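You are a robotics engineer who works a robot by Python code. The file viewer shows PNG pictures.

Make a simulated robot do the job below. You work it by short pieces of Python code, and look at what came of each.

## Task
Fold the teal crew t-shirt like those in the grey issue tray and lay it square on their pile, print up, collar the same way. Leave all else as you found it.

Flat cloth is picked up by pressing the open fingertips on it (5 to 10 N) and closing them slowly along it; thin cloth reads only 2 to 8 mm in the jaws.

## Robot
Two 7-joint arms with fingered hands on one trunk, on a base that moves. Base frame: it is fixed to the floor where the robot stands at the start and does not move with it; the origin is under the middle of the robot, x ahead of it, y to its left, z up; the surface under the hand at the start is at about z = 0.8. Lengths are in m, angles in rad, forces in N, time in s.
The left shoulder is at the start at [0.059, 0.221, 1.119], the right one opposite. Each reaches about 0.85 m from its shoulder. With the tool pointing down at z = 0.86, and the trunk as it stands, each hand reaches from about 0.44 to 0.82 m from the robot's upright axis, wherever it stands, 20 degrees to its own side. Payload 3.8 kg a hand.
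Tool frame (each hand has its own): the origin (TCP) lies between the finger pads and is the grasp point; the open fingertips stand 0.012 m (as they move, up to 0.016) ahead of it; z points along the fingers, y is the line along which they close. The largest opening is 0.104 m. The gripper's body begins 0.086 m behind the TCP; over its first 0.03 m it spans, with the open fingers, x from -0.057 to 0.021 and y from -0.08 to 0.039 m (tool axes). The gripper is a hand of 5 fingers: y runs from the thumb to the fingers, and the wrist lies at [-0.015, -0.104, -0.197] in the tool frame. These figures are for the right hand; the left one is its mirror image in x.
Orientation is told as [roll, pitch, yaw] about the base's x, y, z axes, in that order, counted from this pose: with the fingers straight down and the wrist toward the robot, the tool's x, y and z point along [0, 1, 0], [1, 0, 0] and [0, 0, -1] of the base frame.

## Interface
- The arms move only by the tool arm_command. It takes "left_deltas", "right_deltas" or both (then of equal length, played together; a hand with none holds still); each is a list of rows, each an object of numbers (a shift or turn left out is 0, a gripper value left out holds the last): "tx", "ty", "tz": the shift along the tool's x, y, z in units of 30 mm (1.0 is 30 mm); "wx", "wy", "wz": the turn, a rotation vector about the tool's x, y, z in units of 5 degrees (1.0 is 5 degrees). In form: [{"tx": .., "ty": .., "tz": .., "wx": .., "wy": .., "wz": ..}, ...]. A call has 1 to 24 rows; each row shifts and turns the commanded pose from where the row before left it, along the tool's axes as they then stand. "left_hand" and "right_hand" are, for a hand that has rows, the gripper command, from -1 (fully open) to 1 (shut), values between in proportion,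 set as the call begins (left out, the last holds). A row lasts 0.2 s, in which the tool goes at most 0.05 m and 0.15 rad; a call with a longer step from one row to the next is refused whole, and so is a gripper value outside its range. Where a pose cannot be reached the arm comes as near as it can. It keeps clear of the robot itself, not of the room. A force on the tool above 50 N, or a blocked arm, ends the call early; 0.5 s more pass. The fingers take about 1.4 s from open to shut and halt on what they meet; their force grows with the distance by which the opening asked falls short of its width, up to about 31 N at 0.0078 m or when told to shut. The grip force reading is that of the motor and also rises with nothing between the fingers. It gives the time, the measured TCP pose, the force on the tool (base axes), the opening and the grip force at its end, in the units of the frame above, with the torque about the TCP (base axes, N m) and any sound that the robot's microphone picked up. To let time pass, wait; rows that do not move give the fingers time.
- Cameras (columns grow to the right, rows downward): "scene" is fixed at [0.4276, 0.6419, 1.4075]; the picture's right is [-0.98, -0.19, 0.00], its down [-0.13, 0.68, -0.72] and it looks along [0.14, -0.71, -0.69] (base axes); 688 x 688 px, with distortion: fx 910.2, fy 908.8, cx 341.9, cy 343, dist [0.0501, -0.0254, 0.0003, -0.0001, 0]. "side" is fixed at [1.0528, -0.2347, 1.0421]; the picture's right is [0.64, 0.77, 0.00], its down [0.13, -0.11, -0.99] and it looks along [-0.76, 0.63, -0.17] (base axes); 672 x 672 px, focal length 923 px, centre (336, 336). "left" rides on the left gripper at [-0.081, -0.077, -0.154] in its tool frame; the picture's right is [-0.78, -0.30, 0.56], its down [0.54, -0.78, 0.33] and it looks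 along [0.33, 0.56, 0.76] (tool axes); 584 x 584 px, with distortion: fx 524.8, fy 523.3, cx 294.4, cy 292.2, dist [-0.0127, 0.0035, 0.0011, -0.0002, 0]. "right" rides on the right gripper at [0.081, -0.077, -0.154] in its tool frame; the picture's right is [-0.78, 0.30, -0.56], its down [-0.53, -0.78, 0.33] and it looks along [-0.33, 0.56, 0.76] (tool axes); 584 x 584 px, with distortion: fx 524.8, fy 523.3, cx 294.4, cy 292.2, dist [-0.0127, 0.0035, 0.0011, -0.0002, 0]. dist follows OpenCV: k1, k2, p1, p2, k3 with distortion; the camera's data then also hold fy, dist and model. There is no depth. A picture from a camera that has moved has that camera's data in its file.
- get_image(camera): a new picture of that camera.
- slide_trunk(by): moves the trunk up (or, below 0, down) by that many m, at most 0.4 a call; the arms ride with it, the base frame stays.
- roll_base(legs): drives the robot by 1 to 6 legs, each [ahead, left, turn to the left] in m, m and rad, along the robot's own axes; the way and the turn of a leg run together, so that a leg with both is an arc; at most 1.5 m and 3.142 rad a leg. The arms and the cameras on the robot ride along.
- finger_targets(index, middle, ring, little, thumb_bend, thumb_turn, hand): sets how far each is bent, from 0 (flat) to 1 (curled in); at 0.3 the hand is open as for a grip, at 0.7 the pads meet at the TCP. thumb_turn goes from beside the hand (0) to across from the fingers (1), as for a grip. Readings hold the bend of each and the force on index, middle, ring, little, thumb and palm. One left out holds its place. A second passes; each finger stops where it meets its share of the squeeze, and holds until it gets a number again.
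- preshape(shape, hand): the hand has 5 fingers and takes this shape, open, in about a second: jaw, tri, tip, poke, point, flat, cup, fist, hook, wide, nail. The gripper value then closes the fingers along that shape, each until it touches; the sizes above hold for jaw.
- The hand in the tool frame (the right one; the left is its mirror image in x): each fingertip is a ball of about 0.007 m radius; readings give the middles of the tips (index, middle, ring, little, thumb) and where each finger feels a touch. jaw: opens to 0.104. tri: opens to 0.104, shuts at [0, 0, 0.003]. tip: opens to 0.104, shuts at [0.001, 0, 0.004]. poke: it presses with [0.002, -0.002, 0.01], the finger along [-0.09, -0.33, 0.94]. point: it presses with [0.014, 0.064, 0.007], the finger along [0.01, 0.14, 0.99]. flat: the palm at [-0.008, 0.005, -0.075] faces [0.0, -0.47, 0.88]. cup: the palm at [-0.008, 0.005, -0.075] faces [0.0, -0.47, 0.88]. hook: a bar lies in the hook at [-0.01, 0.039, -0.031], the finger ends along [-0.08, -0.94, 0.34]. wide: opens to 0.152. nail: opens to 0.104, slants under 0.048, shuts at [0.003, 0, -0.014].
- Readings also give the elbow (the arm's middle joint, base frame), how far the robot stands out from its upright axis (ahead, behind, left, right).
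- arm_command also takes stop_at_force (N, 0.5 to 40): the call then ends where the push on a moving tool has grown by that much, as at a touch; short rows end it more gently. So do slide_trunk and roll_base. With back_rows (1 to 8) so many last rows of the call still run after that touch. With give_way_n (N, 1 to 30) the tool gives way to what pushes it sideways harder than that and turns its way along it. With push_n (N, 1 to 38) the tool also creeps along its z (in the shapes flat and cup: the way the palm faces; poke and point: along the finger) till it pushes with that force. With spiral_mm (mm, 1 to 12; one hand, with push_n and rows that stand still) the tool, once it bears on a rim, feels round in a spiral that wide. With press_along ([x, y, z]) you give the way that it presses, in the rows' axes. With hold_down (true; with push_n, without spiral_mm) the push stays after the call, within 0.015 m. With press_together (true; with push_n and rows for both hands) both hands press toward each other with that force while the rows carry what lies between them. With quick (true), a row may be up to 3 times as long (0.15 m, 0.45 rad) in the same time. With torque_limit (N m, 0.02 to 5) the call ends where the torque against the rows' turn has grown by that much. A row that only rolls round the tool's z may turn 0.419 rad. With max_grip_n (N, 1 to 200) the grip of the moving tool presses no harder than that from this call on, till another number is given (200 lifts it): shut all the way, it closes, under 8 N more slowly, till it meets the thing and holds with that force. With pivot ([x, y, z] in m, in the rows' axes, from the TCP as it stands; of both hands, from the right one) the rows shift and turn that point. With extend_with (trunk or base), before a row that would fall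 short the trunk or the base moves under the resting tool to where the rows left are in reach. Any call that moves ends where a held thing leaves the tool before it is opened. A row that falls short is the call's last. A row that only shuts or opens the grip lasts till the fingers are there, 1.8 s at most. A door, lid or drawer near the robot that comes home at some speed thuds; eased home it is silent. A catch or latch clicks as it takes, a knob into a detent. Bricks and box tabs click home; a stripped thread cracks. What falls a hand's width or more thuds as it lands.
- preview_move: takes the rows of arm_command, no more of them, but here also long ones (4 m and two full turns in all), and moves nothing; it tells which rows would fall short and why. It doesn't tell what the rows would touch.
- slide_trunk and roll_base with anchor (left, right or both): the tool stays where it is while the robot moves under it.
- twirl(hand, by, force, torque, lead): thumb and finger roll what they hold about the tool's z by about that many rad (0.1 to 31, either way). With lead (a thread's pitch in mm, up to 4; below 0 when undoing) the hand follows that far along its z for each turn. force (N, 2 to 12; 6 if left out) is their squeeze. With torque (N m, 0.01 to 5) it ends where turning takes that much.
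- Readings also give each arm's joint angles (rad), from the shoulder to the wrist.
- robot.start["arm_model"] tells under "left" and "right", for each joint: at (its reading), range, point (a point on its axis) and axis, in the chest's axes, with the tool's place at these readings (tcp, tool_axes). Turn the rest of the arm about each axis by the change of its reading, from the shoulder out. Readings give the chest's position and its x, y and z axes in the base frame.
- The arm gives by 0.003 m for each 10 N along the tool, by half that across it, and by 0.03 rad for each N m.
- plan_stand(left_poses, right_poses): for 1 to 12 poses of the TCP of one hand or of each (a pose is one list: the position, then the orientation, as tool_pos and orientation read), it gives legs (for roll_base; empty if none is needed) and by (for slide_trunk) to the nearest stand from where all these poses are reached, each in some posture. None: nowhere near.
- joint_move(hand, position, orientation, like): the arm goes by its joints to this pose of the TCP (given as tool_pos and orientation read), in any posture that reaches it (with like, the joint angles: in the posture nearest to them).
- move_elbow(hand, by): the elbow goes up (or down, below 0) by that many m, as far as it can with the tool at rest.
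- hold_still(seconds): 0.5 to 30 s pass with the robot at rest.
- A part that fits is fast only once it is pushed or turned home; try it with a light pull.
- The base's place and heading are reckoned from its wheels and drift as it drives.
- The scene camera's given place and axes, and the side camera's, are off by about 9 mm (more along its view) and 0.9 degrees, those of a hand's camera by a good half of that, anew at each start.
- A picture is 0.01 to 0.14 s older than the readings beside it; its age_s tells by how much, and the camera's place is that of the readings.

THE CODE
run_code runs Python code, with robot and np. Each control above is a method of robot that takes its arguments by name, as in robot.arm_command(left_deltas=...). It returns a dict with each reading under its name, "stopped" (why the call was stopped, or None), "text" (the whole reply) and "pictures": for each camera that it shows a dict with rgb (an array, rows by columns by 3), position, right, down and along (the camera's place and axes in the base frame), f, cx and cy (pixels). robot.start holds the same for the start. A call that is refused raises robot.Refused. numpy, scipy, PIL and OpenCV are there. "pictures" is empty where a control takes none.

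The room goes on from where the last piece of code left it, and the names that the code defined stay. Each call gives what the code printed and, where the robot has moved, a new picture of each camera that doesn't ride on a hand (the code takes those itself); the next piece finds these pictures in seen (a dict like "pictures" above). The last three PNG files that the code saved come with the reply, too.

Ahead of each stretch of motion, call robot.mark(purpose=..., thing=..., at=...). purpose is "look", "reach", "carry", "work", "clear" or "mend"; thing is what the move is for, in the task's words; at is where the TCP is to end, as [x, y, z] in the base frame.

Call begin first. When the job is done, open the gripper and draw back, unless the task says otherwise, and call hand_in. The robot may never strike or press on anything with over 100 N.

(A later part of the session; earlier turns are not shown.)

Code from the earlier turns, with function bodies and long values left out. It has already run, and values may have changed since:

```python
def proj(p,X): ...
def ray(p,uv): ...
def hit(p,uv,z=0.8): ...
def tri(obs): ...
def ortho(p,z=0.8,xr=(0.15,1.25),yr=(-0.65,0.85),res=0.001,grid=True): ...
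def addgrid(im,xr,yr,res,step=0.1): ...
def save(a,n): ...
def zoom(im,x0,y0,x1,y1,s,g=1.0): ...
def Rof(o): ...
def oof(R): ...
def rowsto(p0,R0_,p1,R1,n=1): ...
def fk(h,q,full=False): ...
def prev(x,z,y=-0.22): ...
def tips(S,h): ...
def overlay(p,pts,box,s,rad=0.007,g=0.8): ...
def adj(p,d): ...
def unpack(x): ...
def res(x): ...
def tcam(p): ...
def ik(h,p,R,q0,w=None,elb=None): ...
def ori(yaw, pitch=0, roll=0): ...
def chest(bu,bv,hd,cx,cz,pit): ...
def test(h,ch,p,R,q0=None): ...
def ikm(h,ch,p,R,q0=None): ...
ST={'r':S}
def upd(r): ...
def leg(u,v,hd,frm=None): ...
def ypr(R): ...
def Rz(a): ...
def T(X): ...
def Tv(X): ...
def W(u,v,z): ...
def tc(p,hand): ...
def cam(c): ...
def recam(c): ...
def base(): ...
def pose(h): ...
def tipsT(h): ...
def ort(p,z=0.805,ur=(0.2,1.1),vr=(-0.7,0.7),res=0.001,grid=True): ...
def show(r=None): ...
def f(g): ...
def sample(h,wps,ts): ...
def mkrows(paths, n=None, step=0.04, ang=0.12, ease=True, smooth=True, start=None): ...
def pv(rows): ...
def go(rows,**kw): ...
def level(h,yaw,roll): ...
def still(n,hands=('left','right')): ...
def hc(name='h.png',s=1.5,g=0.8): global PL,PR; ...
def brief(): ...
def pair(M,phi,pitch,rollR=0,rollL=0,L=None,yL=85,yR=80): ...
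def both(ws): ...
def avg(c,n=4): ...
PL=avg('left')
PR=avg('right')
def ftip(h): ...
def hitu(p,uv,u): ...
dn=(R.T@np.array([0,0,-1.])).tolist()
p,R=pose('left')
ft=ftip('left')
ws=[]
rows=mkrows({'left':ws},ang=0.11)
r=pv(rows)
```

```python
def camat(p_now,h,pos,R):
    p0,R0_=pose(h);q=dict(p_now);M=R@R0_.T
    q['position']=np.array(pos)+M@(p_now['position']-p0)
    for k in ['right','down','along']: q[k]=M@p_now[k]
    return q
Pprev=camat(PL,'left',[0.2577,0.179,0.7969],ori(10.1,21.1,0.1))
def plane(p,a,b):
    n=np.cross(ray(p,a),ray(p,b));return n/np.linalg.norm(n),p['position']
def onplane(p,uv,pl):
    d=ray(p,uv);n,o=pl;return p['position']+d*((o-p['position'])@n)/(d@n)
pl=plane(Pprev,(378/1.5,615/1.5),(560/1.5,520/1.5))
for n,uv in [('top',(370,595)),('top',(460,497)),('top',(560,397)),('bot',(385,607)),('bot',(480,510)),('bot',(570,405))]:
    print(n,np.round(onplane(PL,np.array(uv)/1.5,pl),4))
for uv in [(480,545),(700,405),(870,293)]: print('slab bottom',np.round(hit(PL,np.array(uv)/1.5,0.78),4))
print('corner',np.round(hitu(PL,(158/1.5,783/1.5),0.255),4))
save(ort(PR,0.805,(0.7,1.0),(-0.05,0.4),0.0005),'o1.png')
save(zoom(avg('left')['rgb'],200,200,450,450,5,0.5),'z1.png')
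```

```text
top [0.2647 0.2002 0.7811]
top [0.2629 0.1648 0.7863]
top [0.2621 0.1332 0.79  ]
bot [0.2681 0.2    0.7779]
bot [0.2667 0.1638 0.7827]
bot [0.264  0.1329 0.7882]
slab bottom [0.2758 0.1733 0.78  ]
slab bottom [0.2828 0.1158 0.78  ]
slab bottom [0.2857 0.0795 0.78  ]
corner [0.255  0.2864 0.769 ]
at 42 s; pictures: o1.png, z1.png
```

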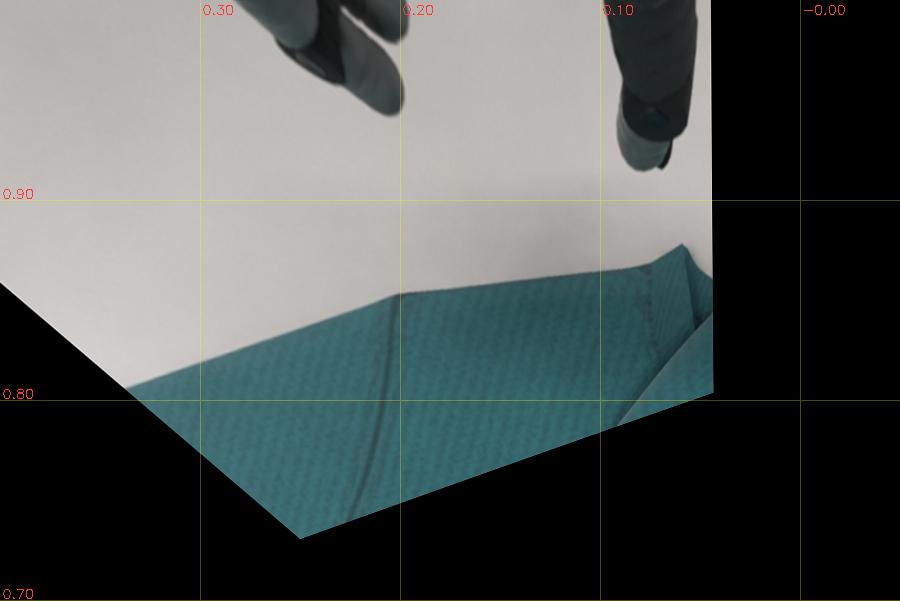

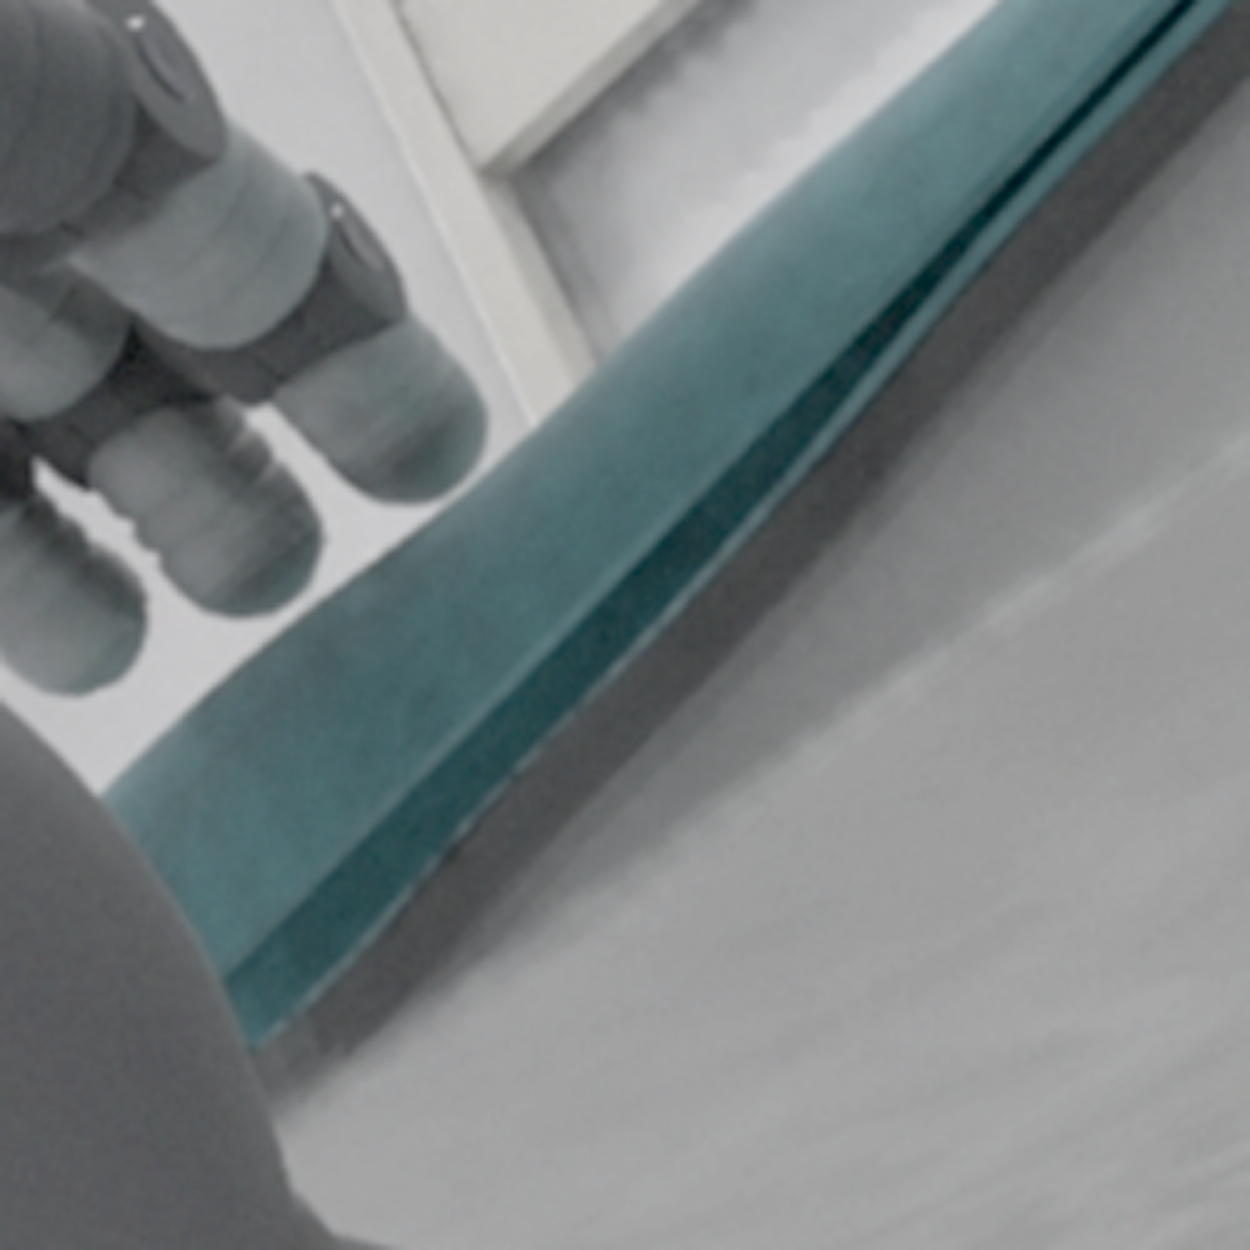

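```python
robot.mark(purpose='work',thing='teal t-shirt: draw the hem over the table edge',at=W(0.28,0.184,0.77).tolist())
ft=ftip('left');Rl=ori(10,85,0)
rows=mkrows({'left':[(np.array([0.302,0.186,0.819])-Rl@ft,Rl),(np.array([0.309,0.186,0.811])-Rl@ft,Rl)]},n=4)
go(rows)
p,R=pose('left');dn=(R.T@np.array([0,0,-1.])).tolist()
upd(robot.arm_command(**still(4,['left']),push_n=5,press_along=dn));brief();print(np.round(tipsT('left'),4))
if Tv(ST['r']['left_force'])[2]>3:
    p,R=pose('left')
    go(mkrows({'left':[(p+[-0.021,0,0],R)]},n=4),push_n=5,press_along=dn);print(np.round(tipsT('left'),4))
hc()
```

```text
stopped None t 43.5 base [ 0.03  -0.315 60.417] trunk [-0.1, 0.356] chest [ 0.062 -0.26   1.014] pitch 18.9 out [0.85, 0.33, 0.4, 0.54]
left [0.3023 0.183  0.7746] [ 8.  84.9 -1.9] F [-0.3 -1.8  1.2] gap 0.0618 gf 0.0 [0.1, 0.0, 0.0, 0.1, 0.0, 0.0] q [0.429, 0.403, -0.51, 1.632, -0.119, 0.709, 0.62] elb [-0.17 -0.02  0.73]
right [0.8493 0.1163 0.8903] [75.1  2.1 19.8] F [ 0.2 -0.1 -0.1] gap 0.0597 gf 0.1 [0.0, 0.0, 0.0, 0.1, 0.0, 0.1] q [1.955, 0.67, -1.272, 0.48, 1.342, -1.007, -0.586] elb [ 0.53 -0.2   1.02]
  extra {"left joints allow a turn about the tool's z of": [3.665, -1.047]}
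l z0.7726 F[-0.8 -1.8  4.5] gap 0.0642 gf 0.0 | r z0.8902 F[ 0.1 -0.  -0.1] gap 0.0597 gf 0.0 None
[[0.3104 0.1775 0.8117]
 [0.3079 0.1942 0.8127]
 [0.2997 0.2104 0.8111]
 [0.2859 0.2229 0.8144]
 [0.3018 0.1824 0.7335]]
stopped None t 46.0 base [ 0.03  -0.315 60.417] trunk [-0.1, 0.356] chest [ 0.063 -0.26   1.014] pitch 18.9 out [0.85, 0.33, 0.41, 0.54]
left [0.2829 0.1821 0.7739] [ 7.6 84.9 -2.4] F [ 1.6 -2.1  5.2] gap 0.0612 gf 0.1 [0.1, 0.1, 0.0, 0.0, 0.0, 0.0] q [0.386, 0.447, -0.483, 1.67, -0.105, 0.726, 0.627] elb [-0.19 -0.03  0.73]
right [0.8494 0.1158 0.89  ] [75.1  2.1 19.8] F [ 0.   0.1 -0.2] gap 0.0597 gf 0.1 [0.0, 0.1, 0.0, 0.1, 0.0, 0.1] q [1.953, 0.672, -1.272, 0.482, 1.342, -1.005, -0.586] elb [ 0.53 -0.2   1.02]
  extra {"left joints allow a turn about the tool's z of": [3.665, -1.047]}
[[0.2905 0.177  0.8116]
 [0.2876 0.1943 0.8116]
 [0.2814 0.2105 0.8109]
 [0.2672 0.2223 0.8158]
 [0.2829 0.1818 0.7348]]
at 47 s; pictures: scene, side, h.png
```

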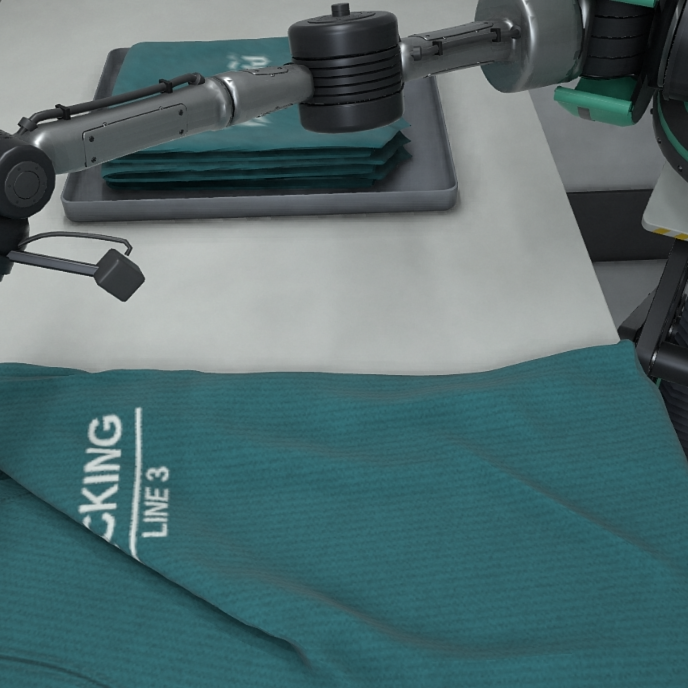

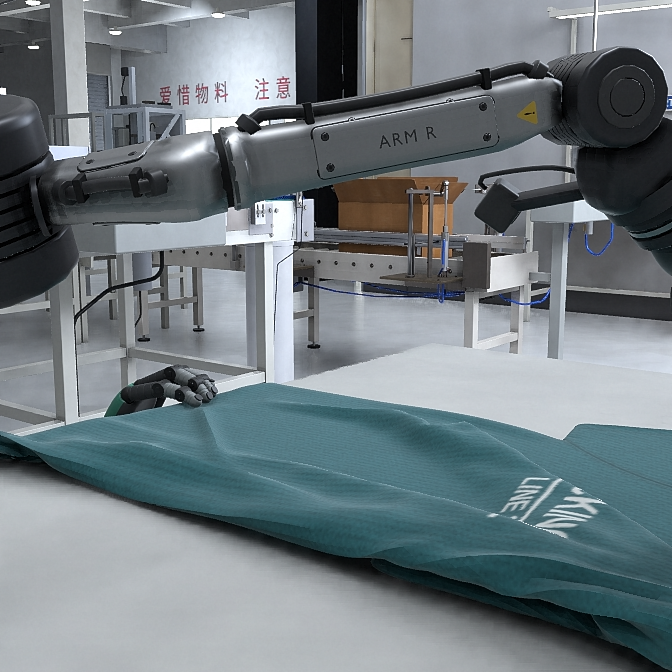

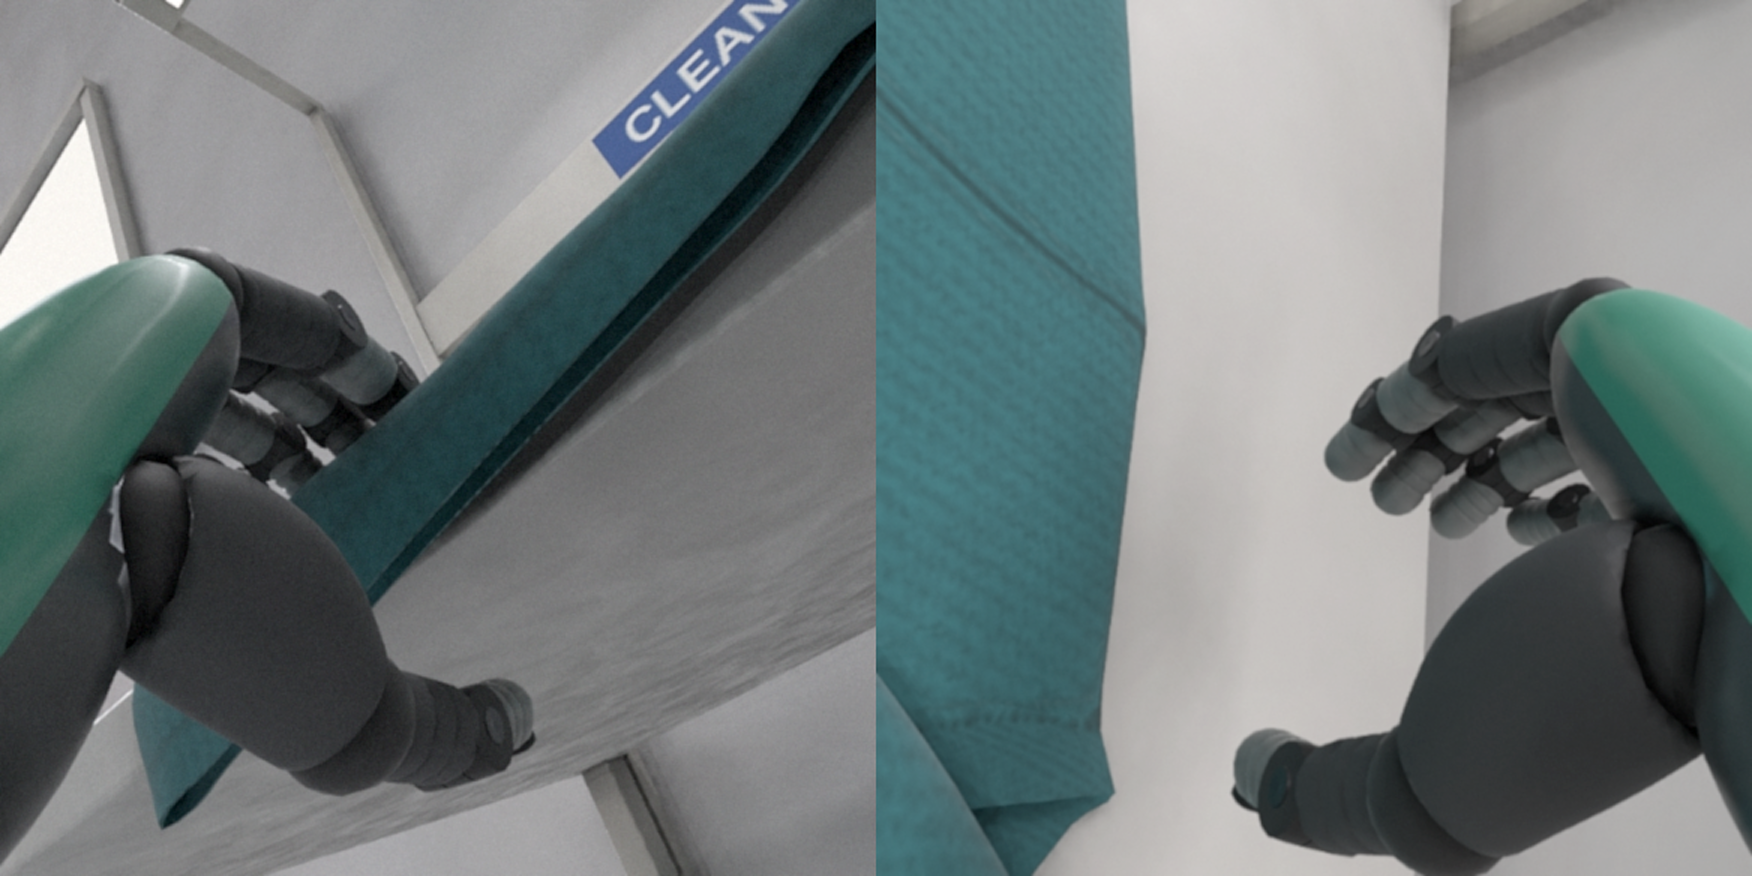

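```python
for uv in [(372,588),(410,538),(460,483),(163,826)]:
    print([np.round(hitu(PL,np.array(uv)/1.5,u),4).tolist() for u in (0.262,0.268)])
p,R=pose('left');th=tipsT('left')[4];Rl=ori(8,85,0)
ws=[(p+np.array(t)-th,Rl) for t in [(0.283,0.182,0.760),(0.273,0.182,0.768),(0.262,0.182,0.774)]]
rows=mkrows({'left':ws},n=6)
r=pv(rows)
robot.mark(purpose='reach',thing='teal t-shirt (hem, both layers)',at=W(*ws[-1][0]).tolist())
go(rows);print(np.round(tipsT('left'),4));hc()
```

```text
[[0.262, 0.1856, 0.7682], [0.268, 0.1909, 0.7712]]
[[0.262, 0.1712, 0.7721], [0.268, 0.1758, 0.7753]]
[[0.262, 0.1545, 0.7749], [0.268, 0.1583, 0.7783]]
[[0.262, 0.2804, 0.7498], [0.268, 0.2905, 0.7519]]
6 rows: ['every row is in reach']
stopped None t 49.1 base [ 0.03  -0.315 60.417] trunk [-0.1, 0.356] chest [ 0.063 -0.26   1.014] pitch 18.9 out [0.85, 0.33, 0.44, 0.54]
left [0.2599 0.1831 0.811 ] [12.9 85.2  5.1] F [-0.  -1.6  0.4] gap 0.0612 gf 0.0 [0.0, 0.0, 0.1, 0.0, 0.0, 0.0] q [0.363, 0.548, -0.443, 1.801, -0.068, 0.679, 0.705] elb [-0.22 -0.02  0.75]
right [0.8494 0.1162 0.89  ] [75.1  2.1 19.8] F [-0.1  0.1  0. ] gap 0.0597 gf 0.0 [0.0, 0.0, 0.0, 0.0, 0.0, 0.1] q [1.953, 0.672, -1.272, 0.482, 1.34, -1.007, -0.586] elb [ 0.53 -0.2   1.02]
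  extra {"left joints allow a turn about the tool's z of": [3.84, -1.396]}
[[0.267  0.1781 0.8488]
 [0.266  0.1959 0.8486]
 [0.2591 0.2104 0.8498]
 [0.2453 0.2243 0.8524]
 [0.2601 0.1824 0.7719]]
at 50 s; pictures: scene, side, h.png
```

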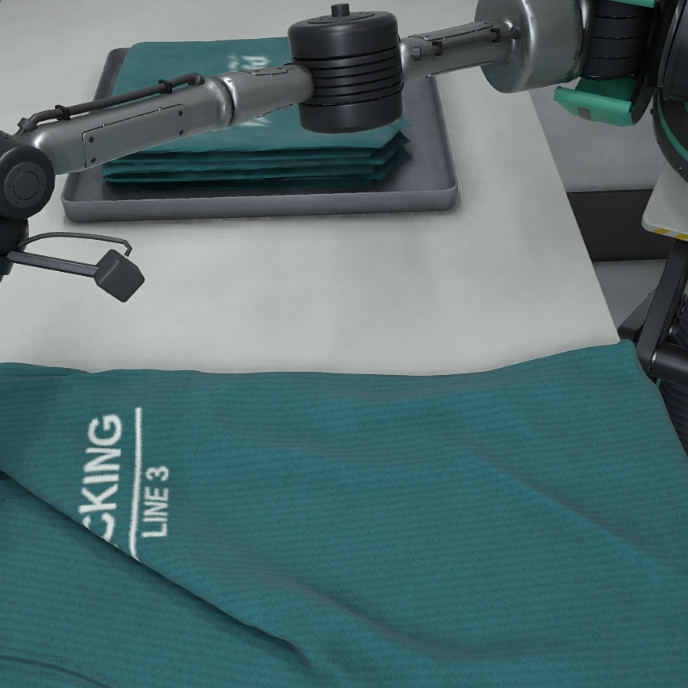

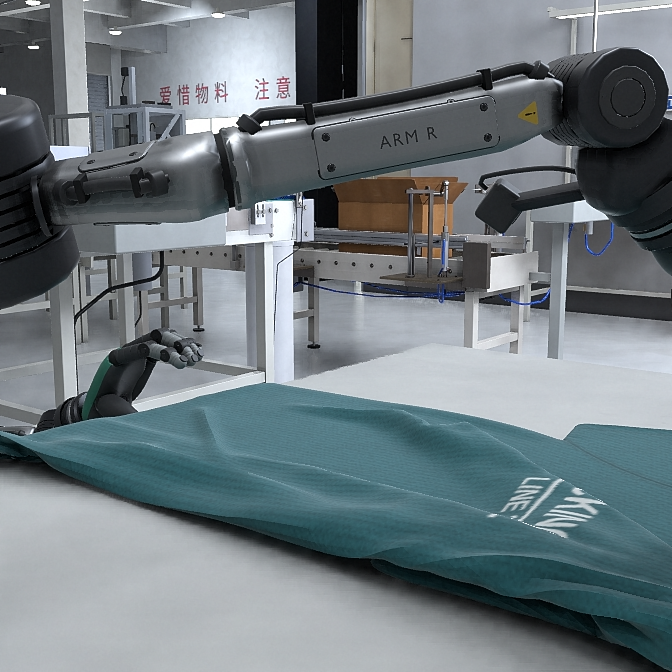

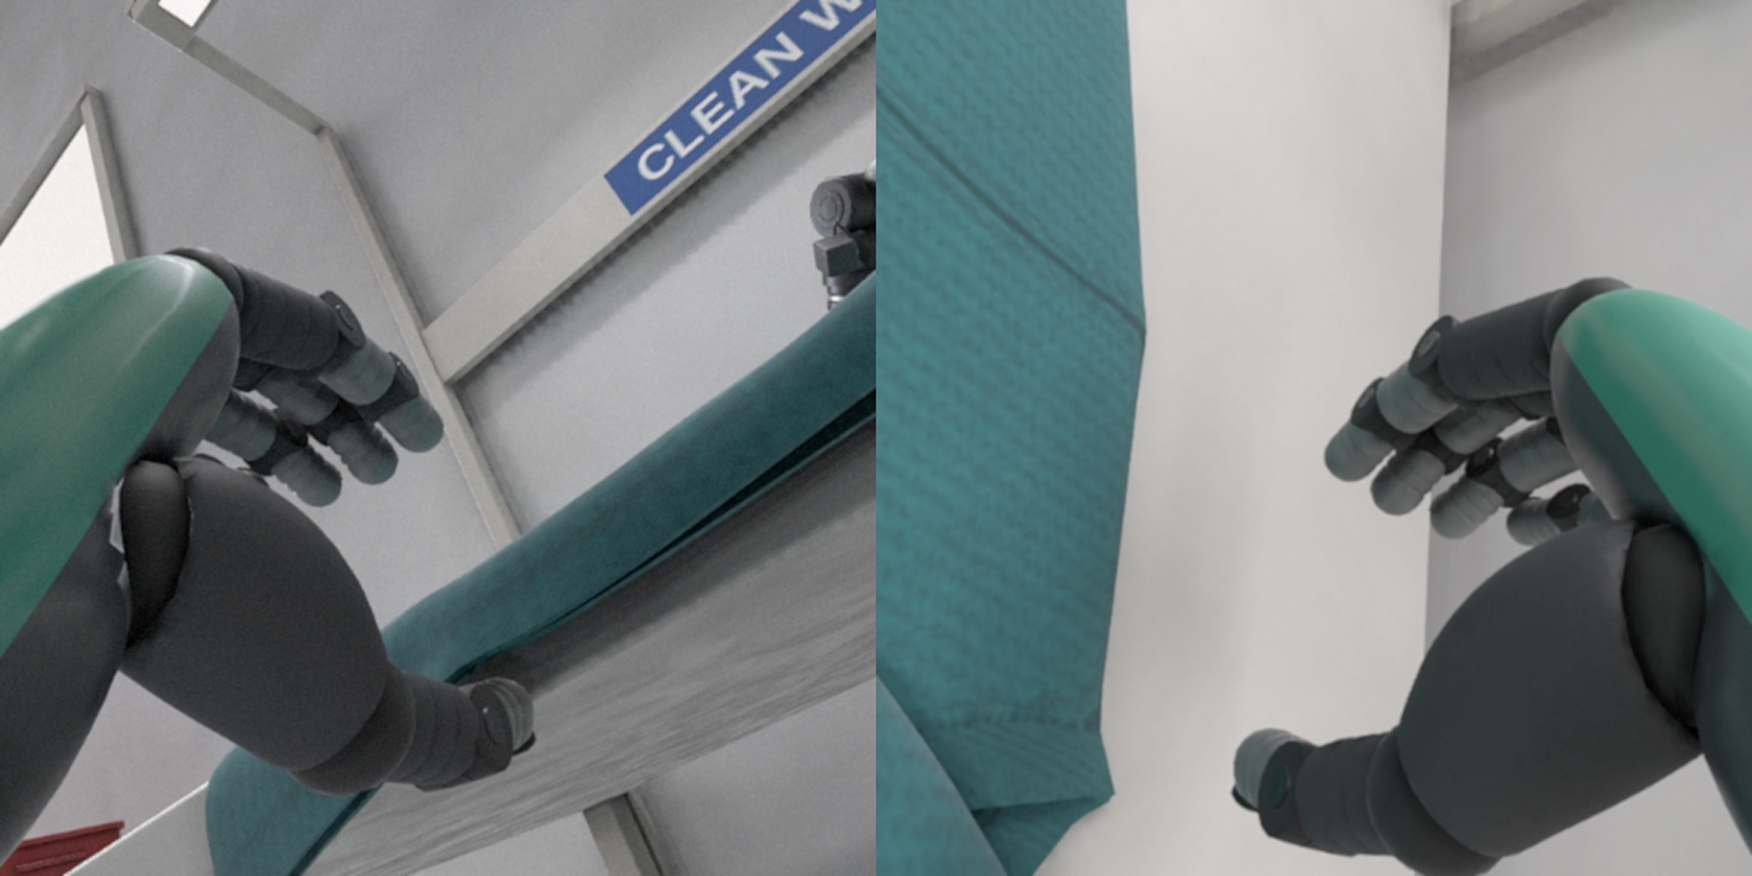

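```python
p,R=pose('left')
go(mkrows({'left':[(p+[-0.004,0,0],R)]},n=5),left_hand=1);hc()
save(ort(PR,0.805,(0.7,1.0),(-0.05,0.4),0.0005),'o1.png')
```

```text
stopped None t 52.8 base [ 0.03  -0.315 60.417] trunk [-0.1, 0.356] chest [ 0.063 -0.259  1.014] pitch 18.9 out [0.85, 0.33, 0.44, 0.54]
left [0.2569 0.1831 0.8101] [12.9 85.2  4.9] F [-0.  -1.7  0.2] gap 0.0 gf 30.7 [0.1, 0.1, 0.0, 0.0, 0.1, 0.0] q [0.356, 0.555, -0.438, 1.806, -0.065, 0.684, 0.705] elb [-0.22 -0.02  0.75]
right [0.8494 0.1162 0.8899] [75.1  2.1 19.8] F [-0.  -0.2 -0.2] gap 0.0597 gf 0.0 [0.0, 0.1, 0.0, 0.0, 0.0, 0.0] q [1.953, 0.672, -1.272, 0.482, 1.342, -1.005, -0.586] elb [ 0.53 -0.2   1.02]
  extra {"left joints allow a turn about the tool's z of": [3.84, -1.396]}
at 53 s; pictures: scene, side, h.png, o1.png
```

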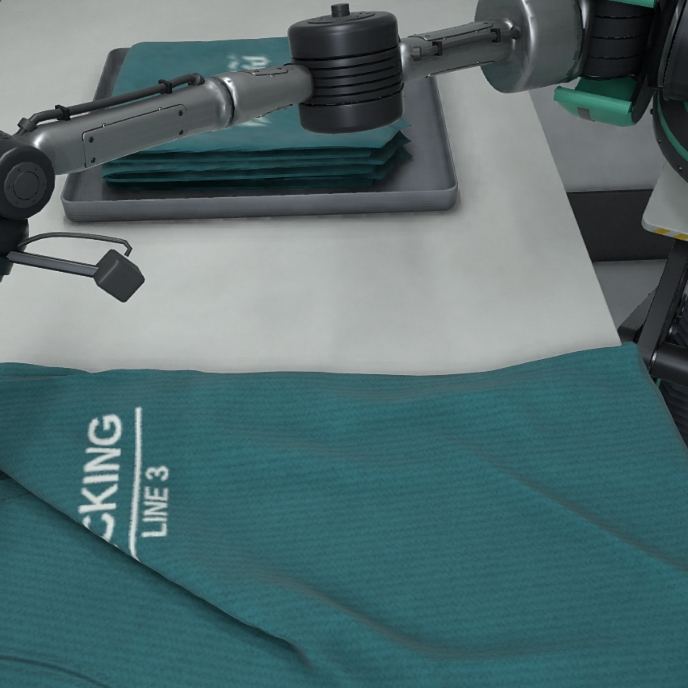

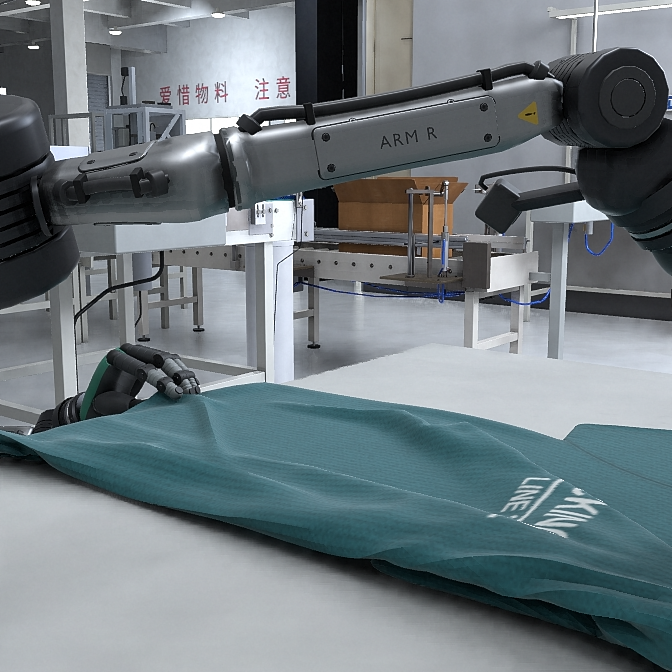

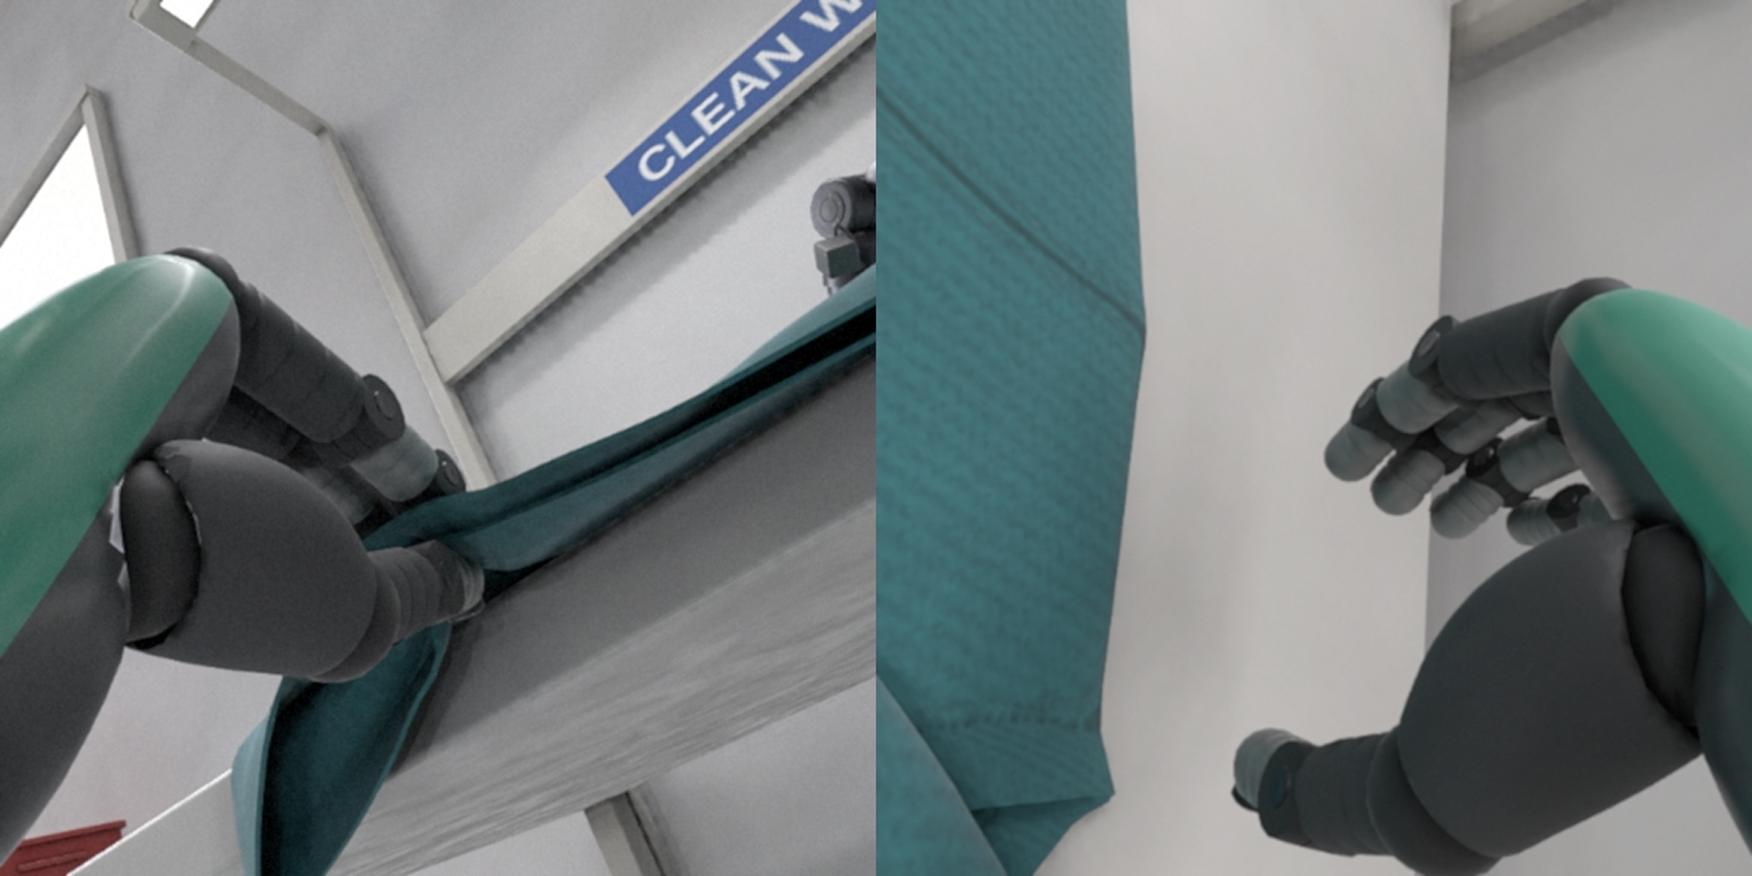

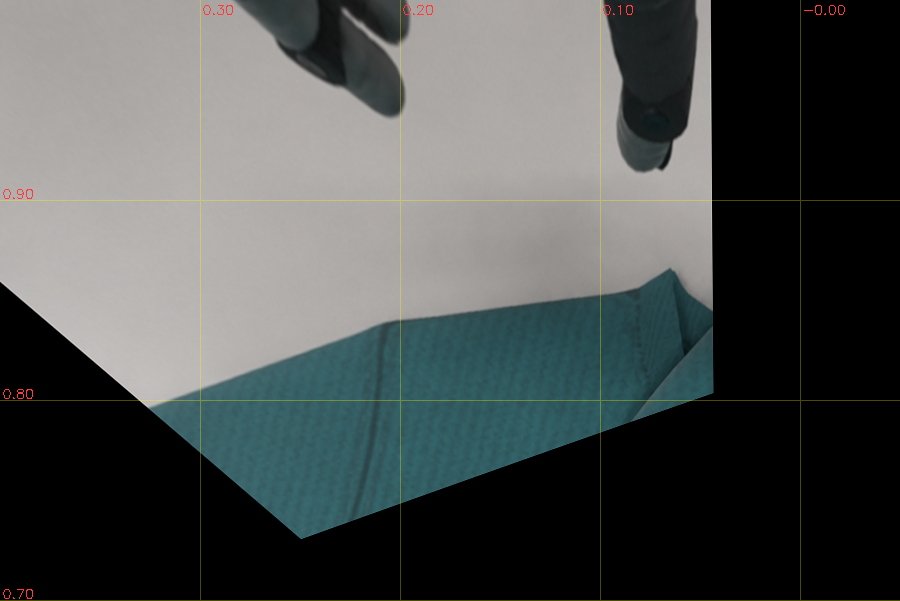

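```python
pr=level('right',80,18)[0]
robot.mark(purpose='reach',thing='teal t-shirt (left shoulder)',at=W(0.826,0.139,0.812).tolist())
rows=mkrows({'right':[([0.825,0.136,0.85],ori(79,pr,18)),([0.823,0.139,0.82],ori(80,pr,18))]},step=0.025)
r=pv(rows)
if 'every row' in r['text']:
    go(rows)
    upd(robot.arm_command(**still(7,['right']),push_n=7));brief();print(np.round(tipsT('right'),4));hc()
```

```text
5 rows: ['every row is in reach']
stopped None t 54.6 base [ 0.03  -0.315 60.417] trunk [-0.1, 0.356] chest [ 0.063 -0.26   1.014] pitch 18.9 out [0.85, 0.33, 0.44, 0.5]
left [0.257  0.1829 0.8103] [12.7 85.2  4.9] F [-0.  -1.5  0.2] gap 0.0 gf 31.0 [0.1, 0.1, 0.1, 0.0, 0.1, 0.1] q [0.356, 0.555, -0.438, 1.806, -0.065, 0.684, 0.705] elb [-0.22 -0.02  0.75]
right [0.8223 0.1382 0.8193] [79.9  1.5 17.9] F [0.1 0.1 0. ] gap 0.0597 gf 0.1 [0.0, 0.0, 0.1, 0.0, 0.0, 0.0] q [1.805, 0.681, -1.225, 0.567, 1.374, -0.932, -0.606] elb [ 0.54 -0.2   0.99]
  extra {"right joints allow a turn about the tool's z of": [1.571, 0.0]}
l z0.8117 F[ 0.  -1.8  0.6] gap 0.0000 gf 31.4 | r z0.8115 F[-1.2  0.2  7. ] gap 0.0630 gf 0.1 None
[[0.827  0.1767 0.8089]
 [0.8417 0.174  0.8115]
 [0.8582 0.1712 0.8205]
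 [0.8683 0.1713 0.8375]
 [0.8198 0.1005 0.8081]]
at 56 s; pictures: scene, side, h.png
```

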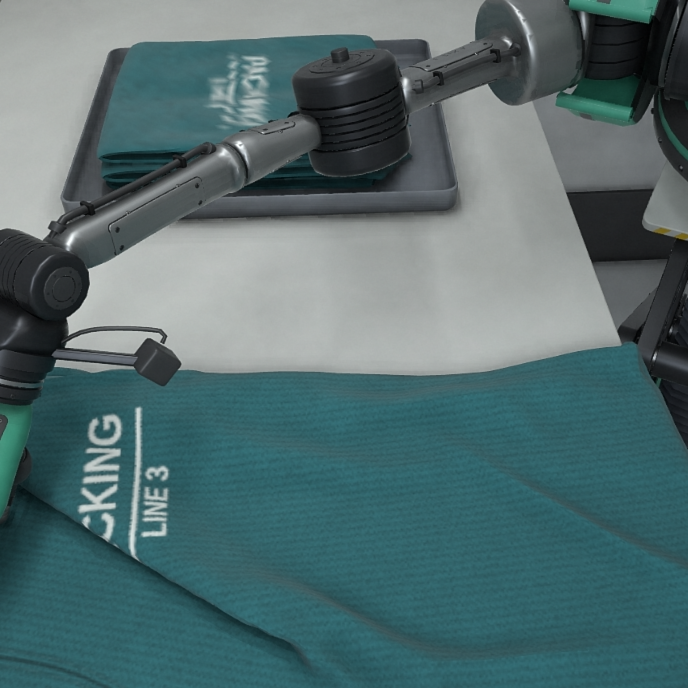

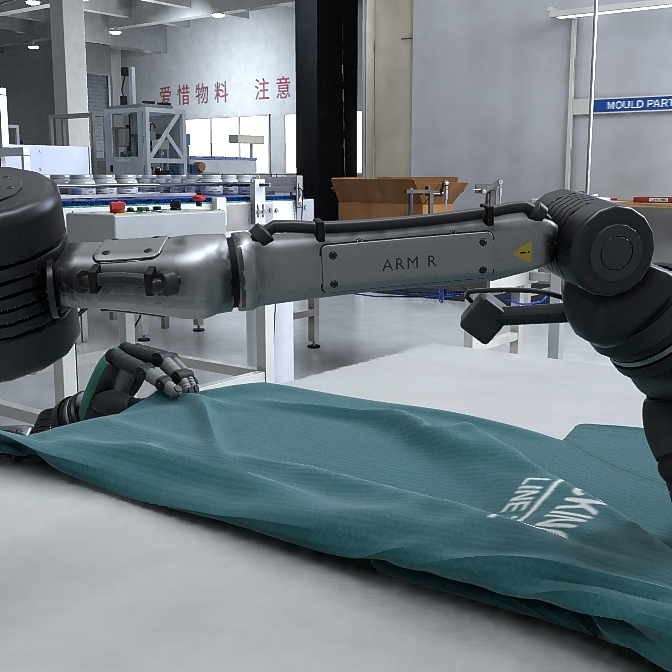

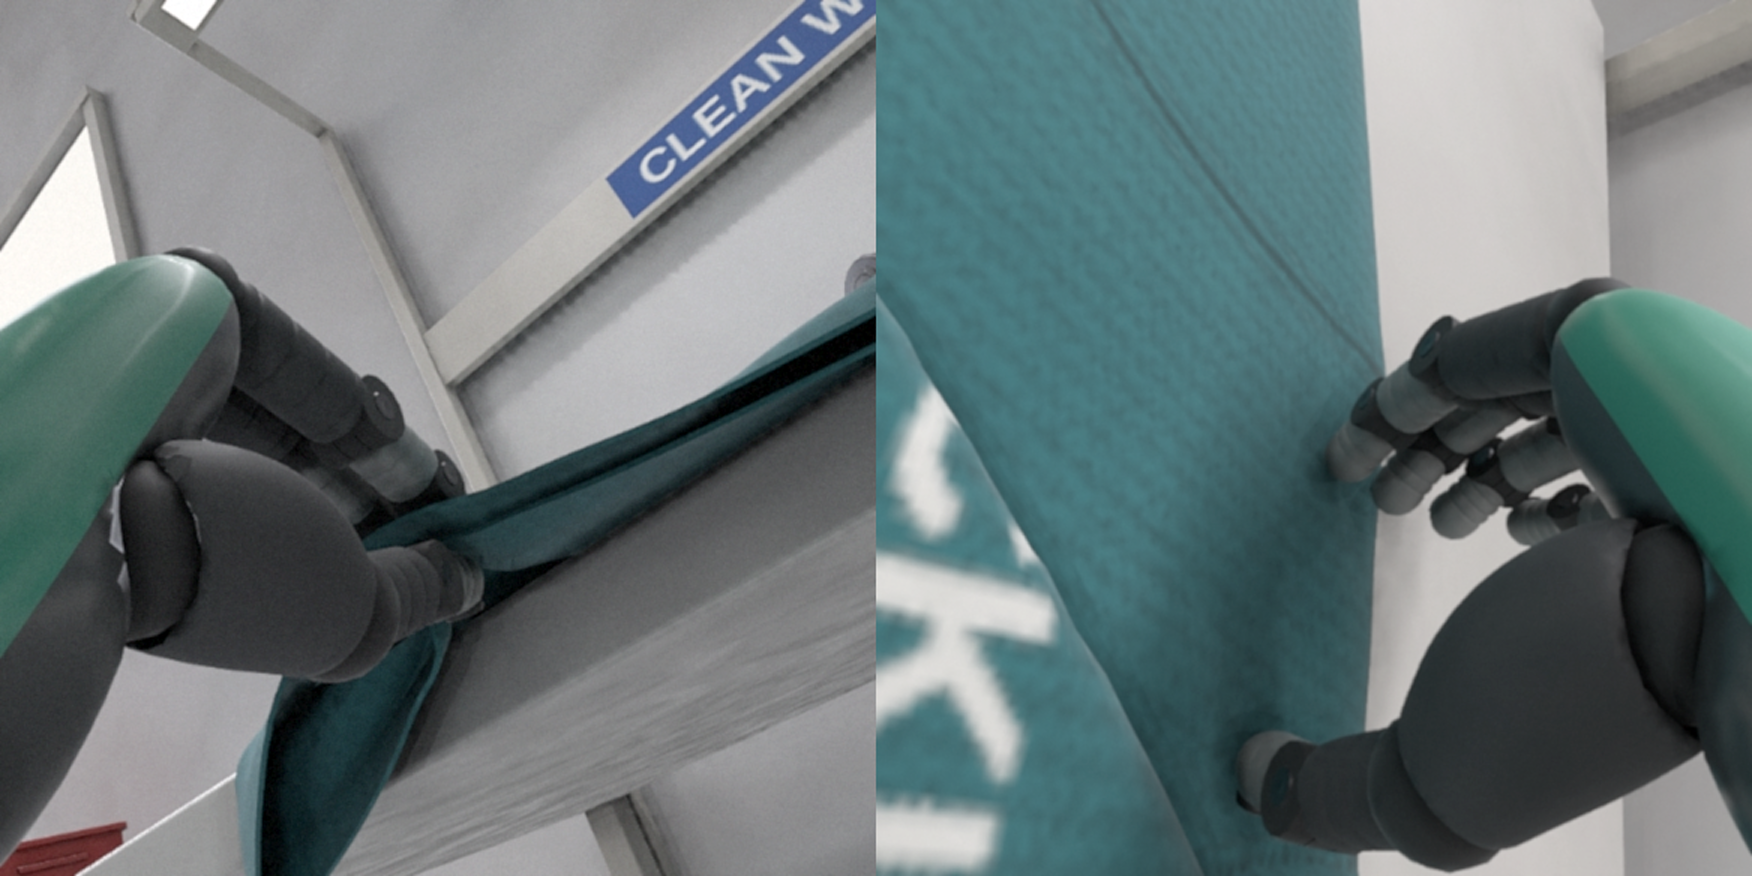

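```python
for g,n in [(0.15,2),(0.5,2),(1,4)]:
    upd(robot.arm_command(**still(n,['right']),right_hand=g,push_n=6));brief()
hc()
```

```text
l z0.8116 F[ 0.1 -1.7  0.3] gap 0.0000 gf 30.5 | r z0.8111 F[-0.5 -0.4  4. ] gap 0.0417 gf 22.0 None
l z0.8112 F[ 0.1 -2.   0.3] gap 0.0000 gf 31.0 | r z0.8107 F[-0.4  0.2  7.3] gap 0.0189 gf 1.1 None
l z0.8114 F[ 0.1 -1.6  0.3] gap 0.0000 gf 30.5 | r z0.8131 F[ 2.4  0.5 11. ] gap 0.0060 gf 31.0 None
at 60 s; pictures: scene, side, h.png
```

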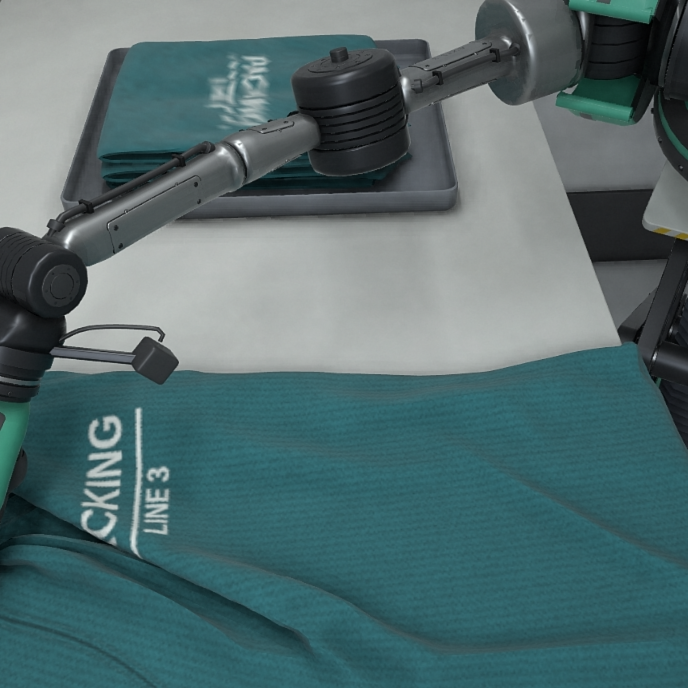

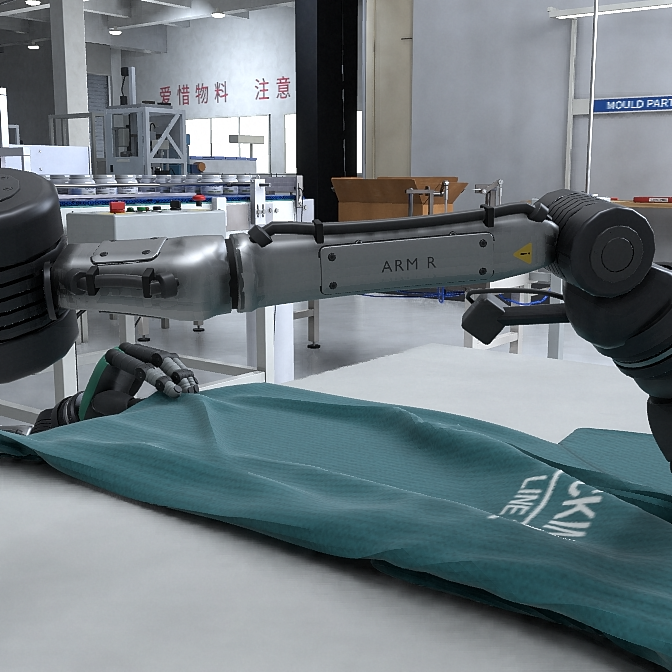

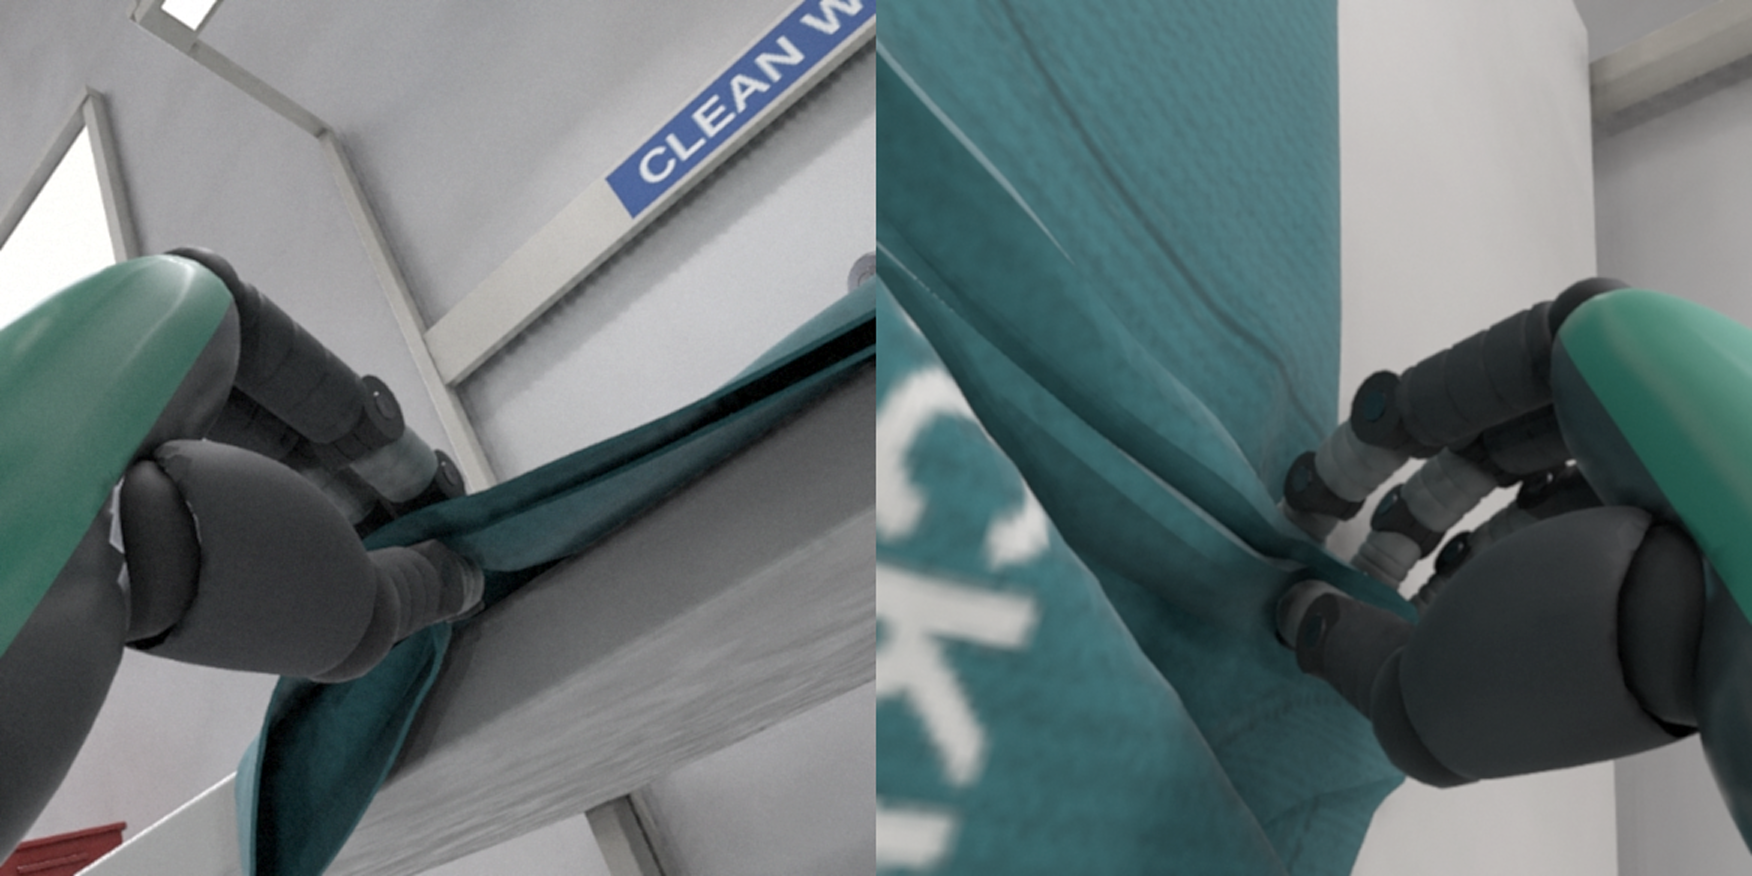

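```python
upd(robot.arm_command(**still(4,['right']),push_n=3));brief()
hc('h0.png')
pL,RL=pose('left');pR,RR=pose('right');print(np.linalg.norm(pL-pR))
robot.mark(purpose='work',thing='teal t-shirt: turn it over with the first side folded in',at=W(*(pR+[0,0,0.06])).tolist())
rows=mkrows({'left':[(pL+[-0.015,0.003,0.06],RL)],'right':[(pR+[0.012,0.003,0.06],RR)]},n=6)
r=pv(rows)
if 'every row' in r['text']:
    go(rows);hc()
```

```text
l z0.8115 F[-0.3 -1.8  0.2] gap 0.0000 gf 30.6 | r z0.8140 F[ 0.6 -0.2  5.1] gap 0.0054 gf 30.8 None
0.5718933641860167
6 rows: ['right hand would fall short: row 5 (row 5: the arm is stretched; short by 0.01 m and 0.0 rad; the last pose is in reach with the trunk moved by -0.05 m; with extend_with the robot looks for a place from which the rows are in reach)']
at 61 s; pictures: scene, side, h0.png
```

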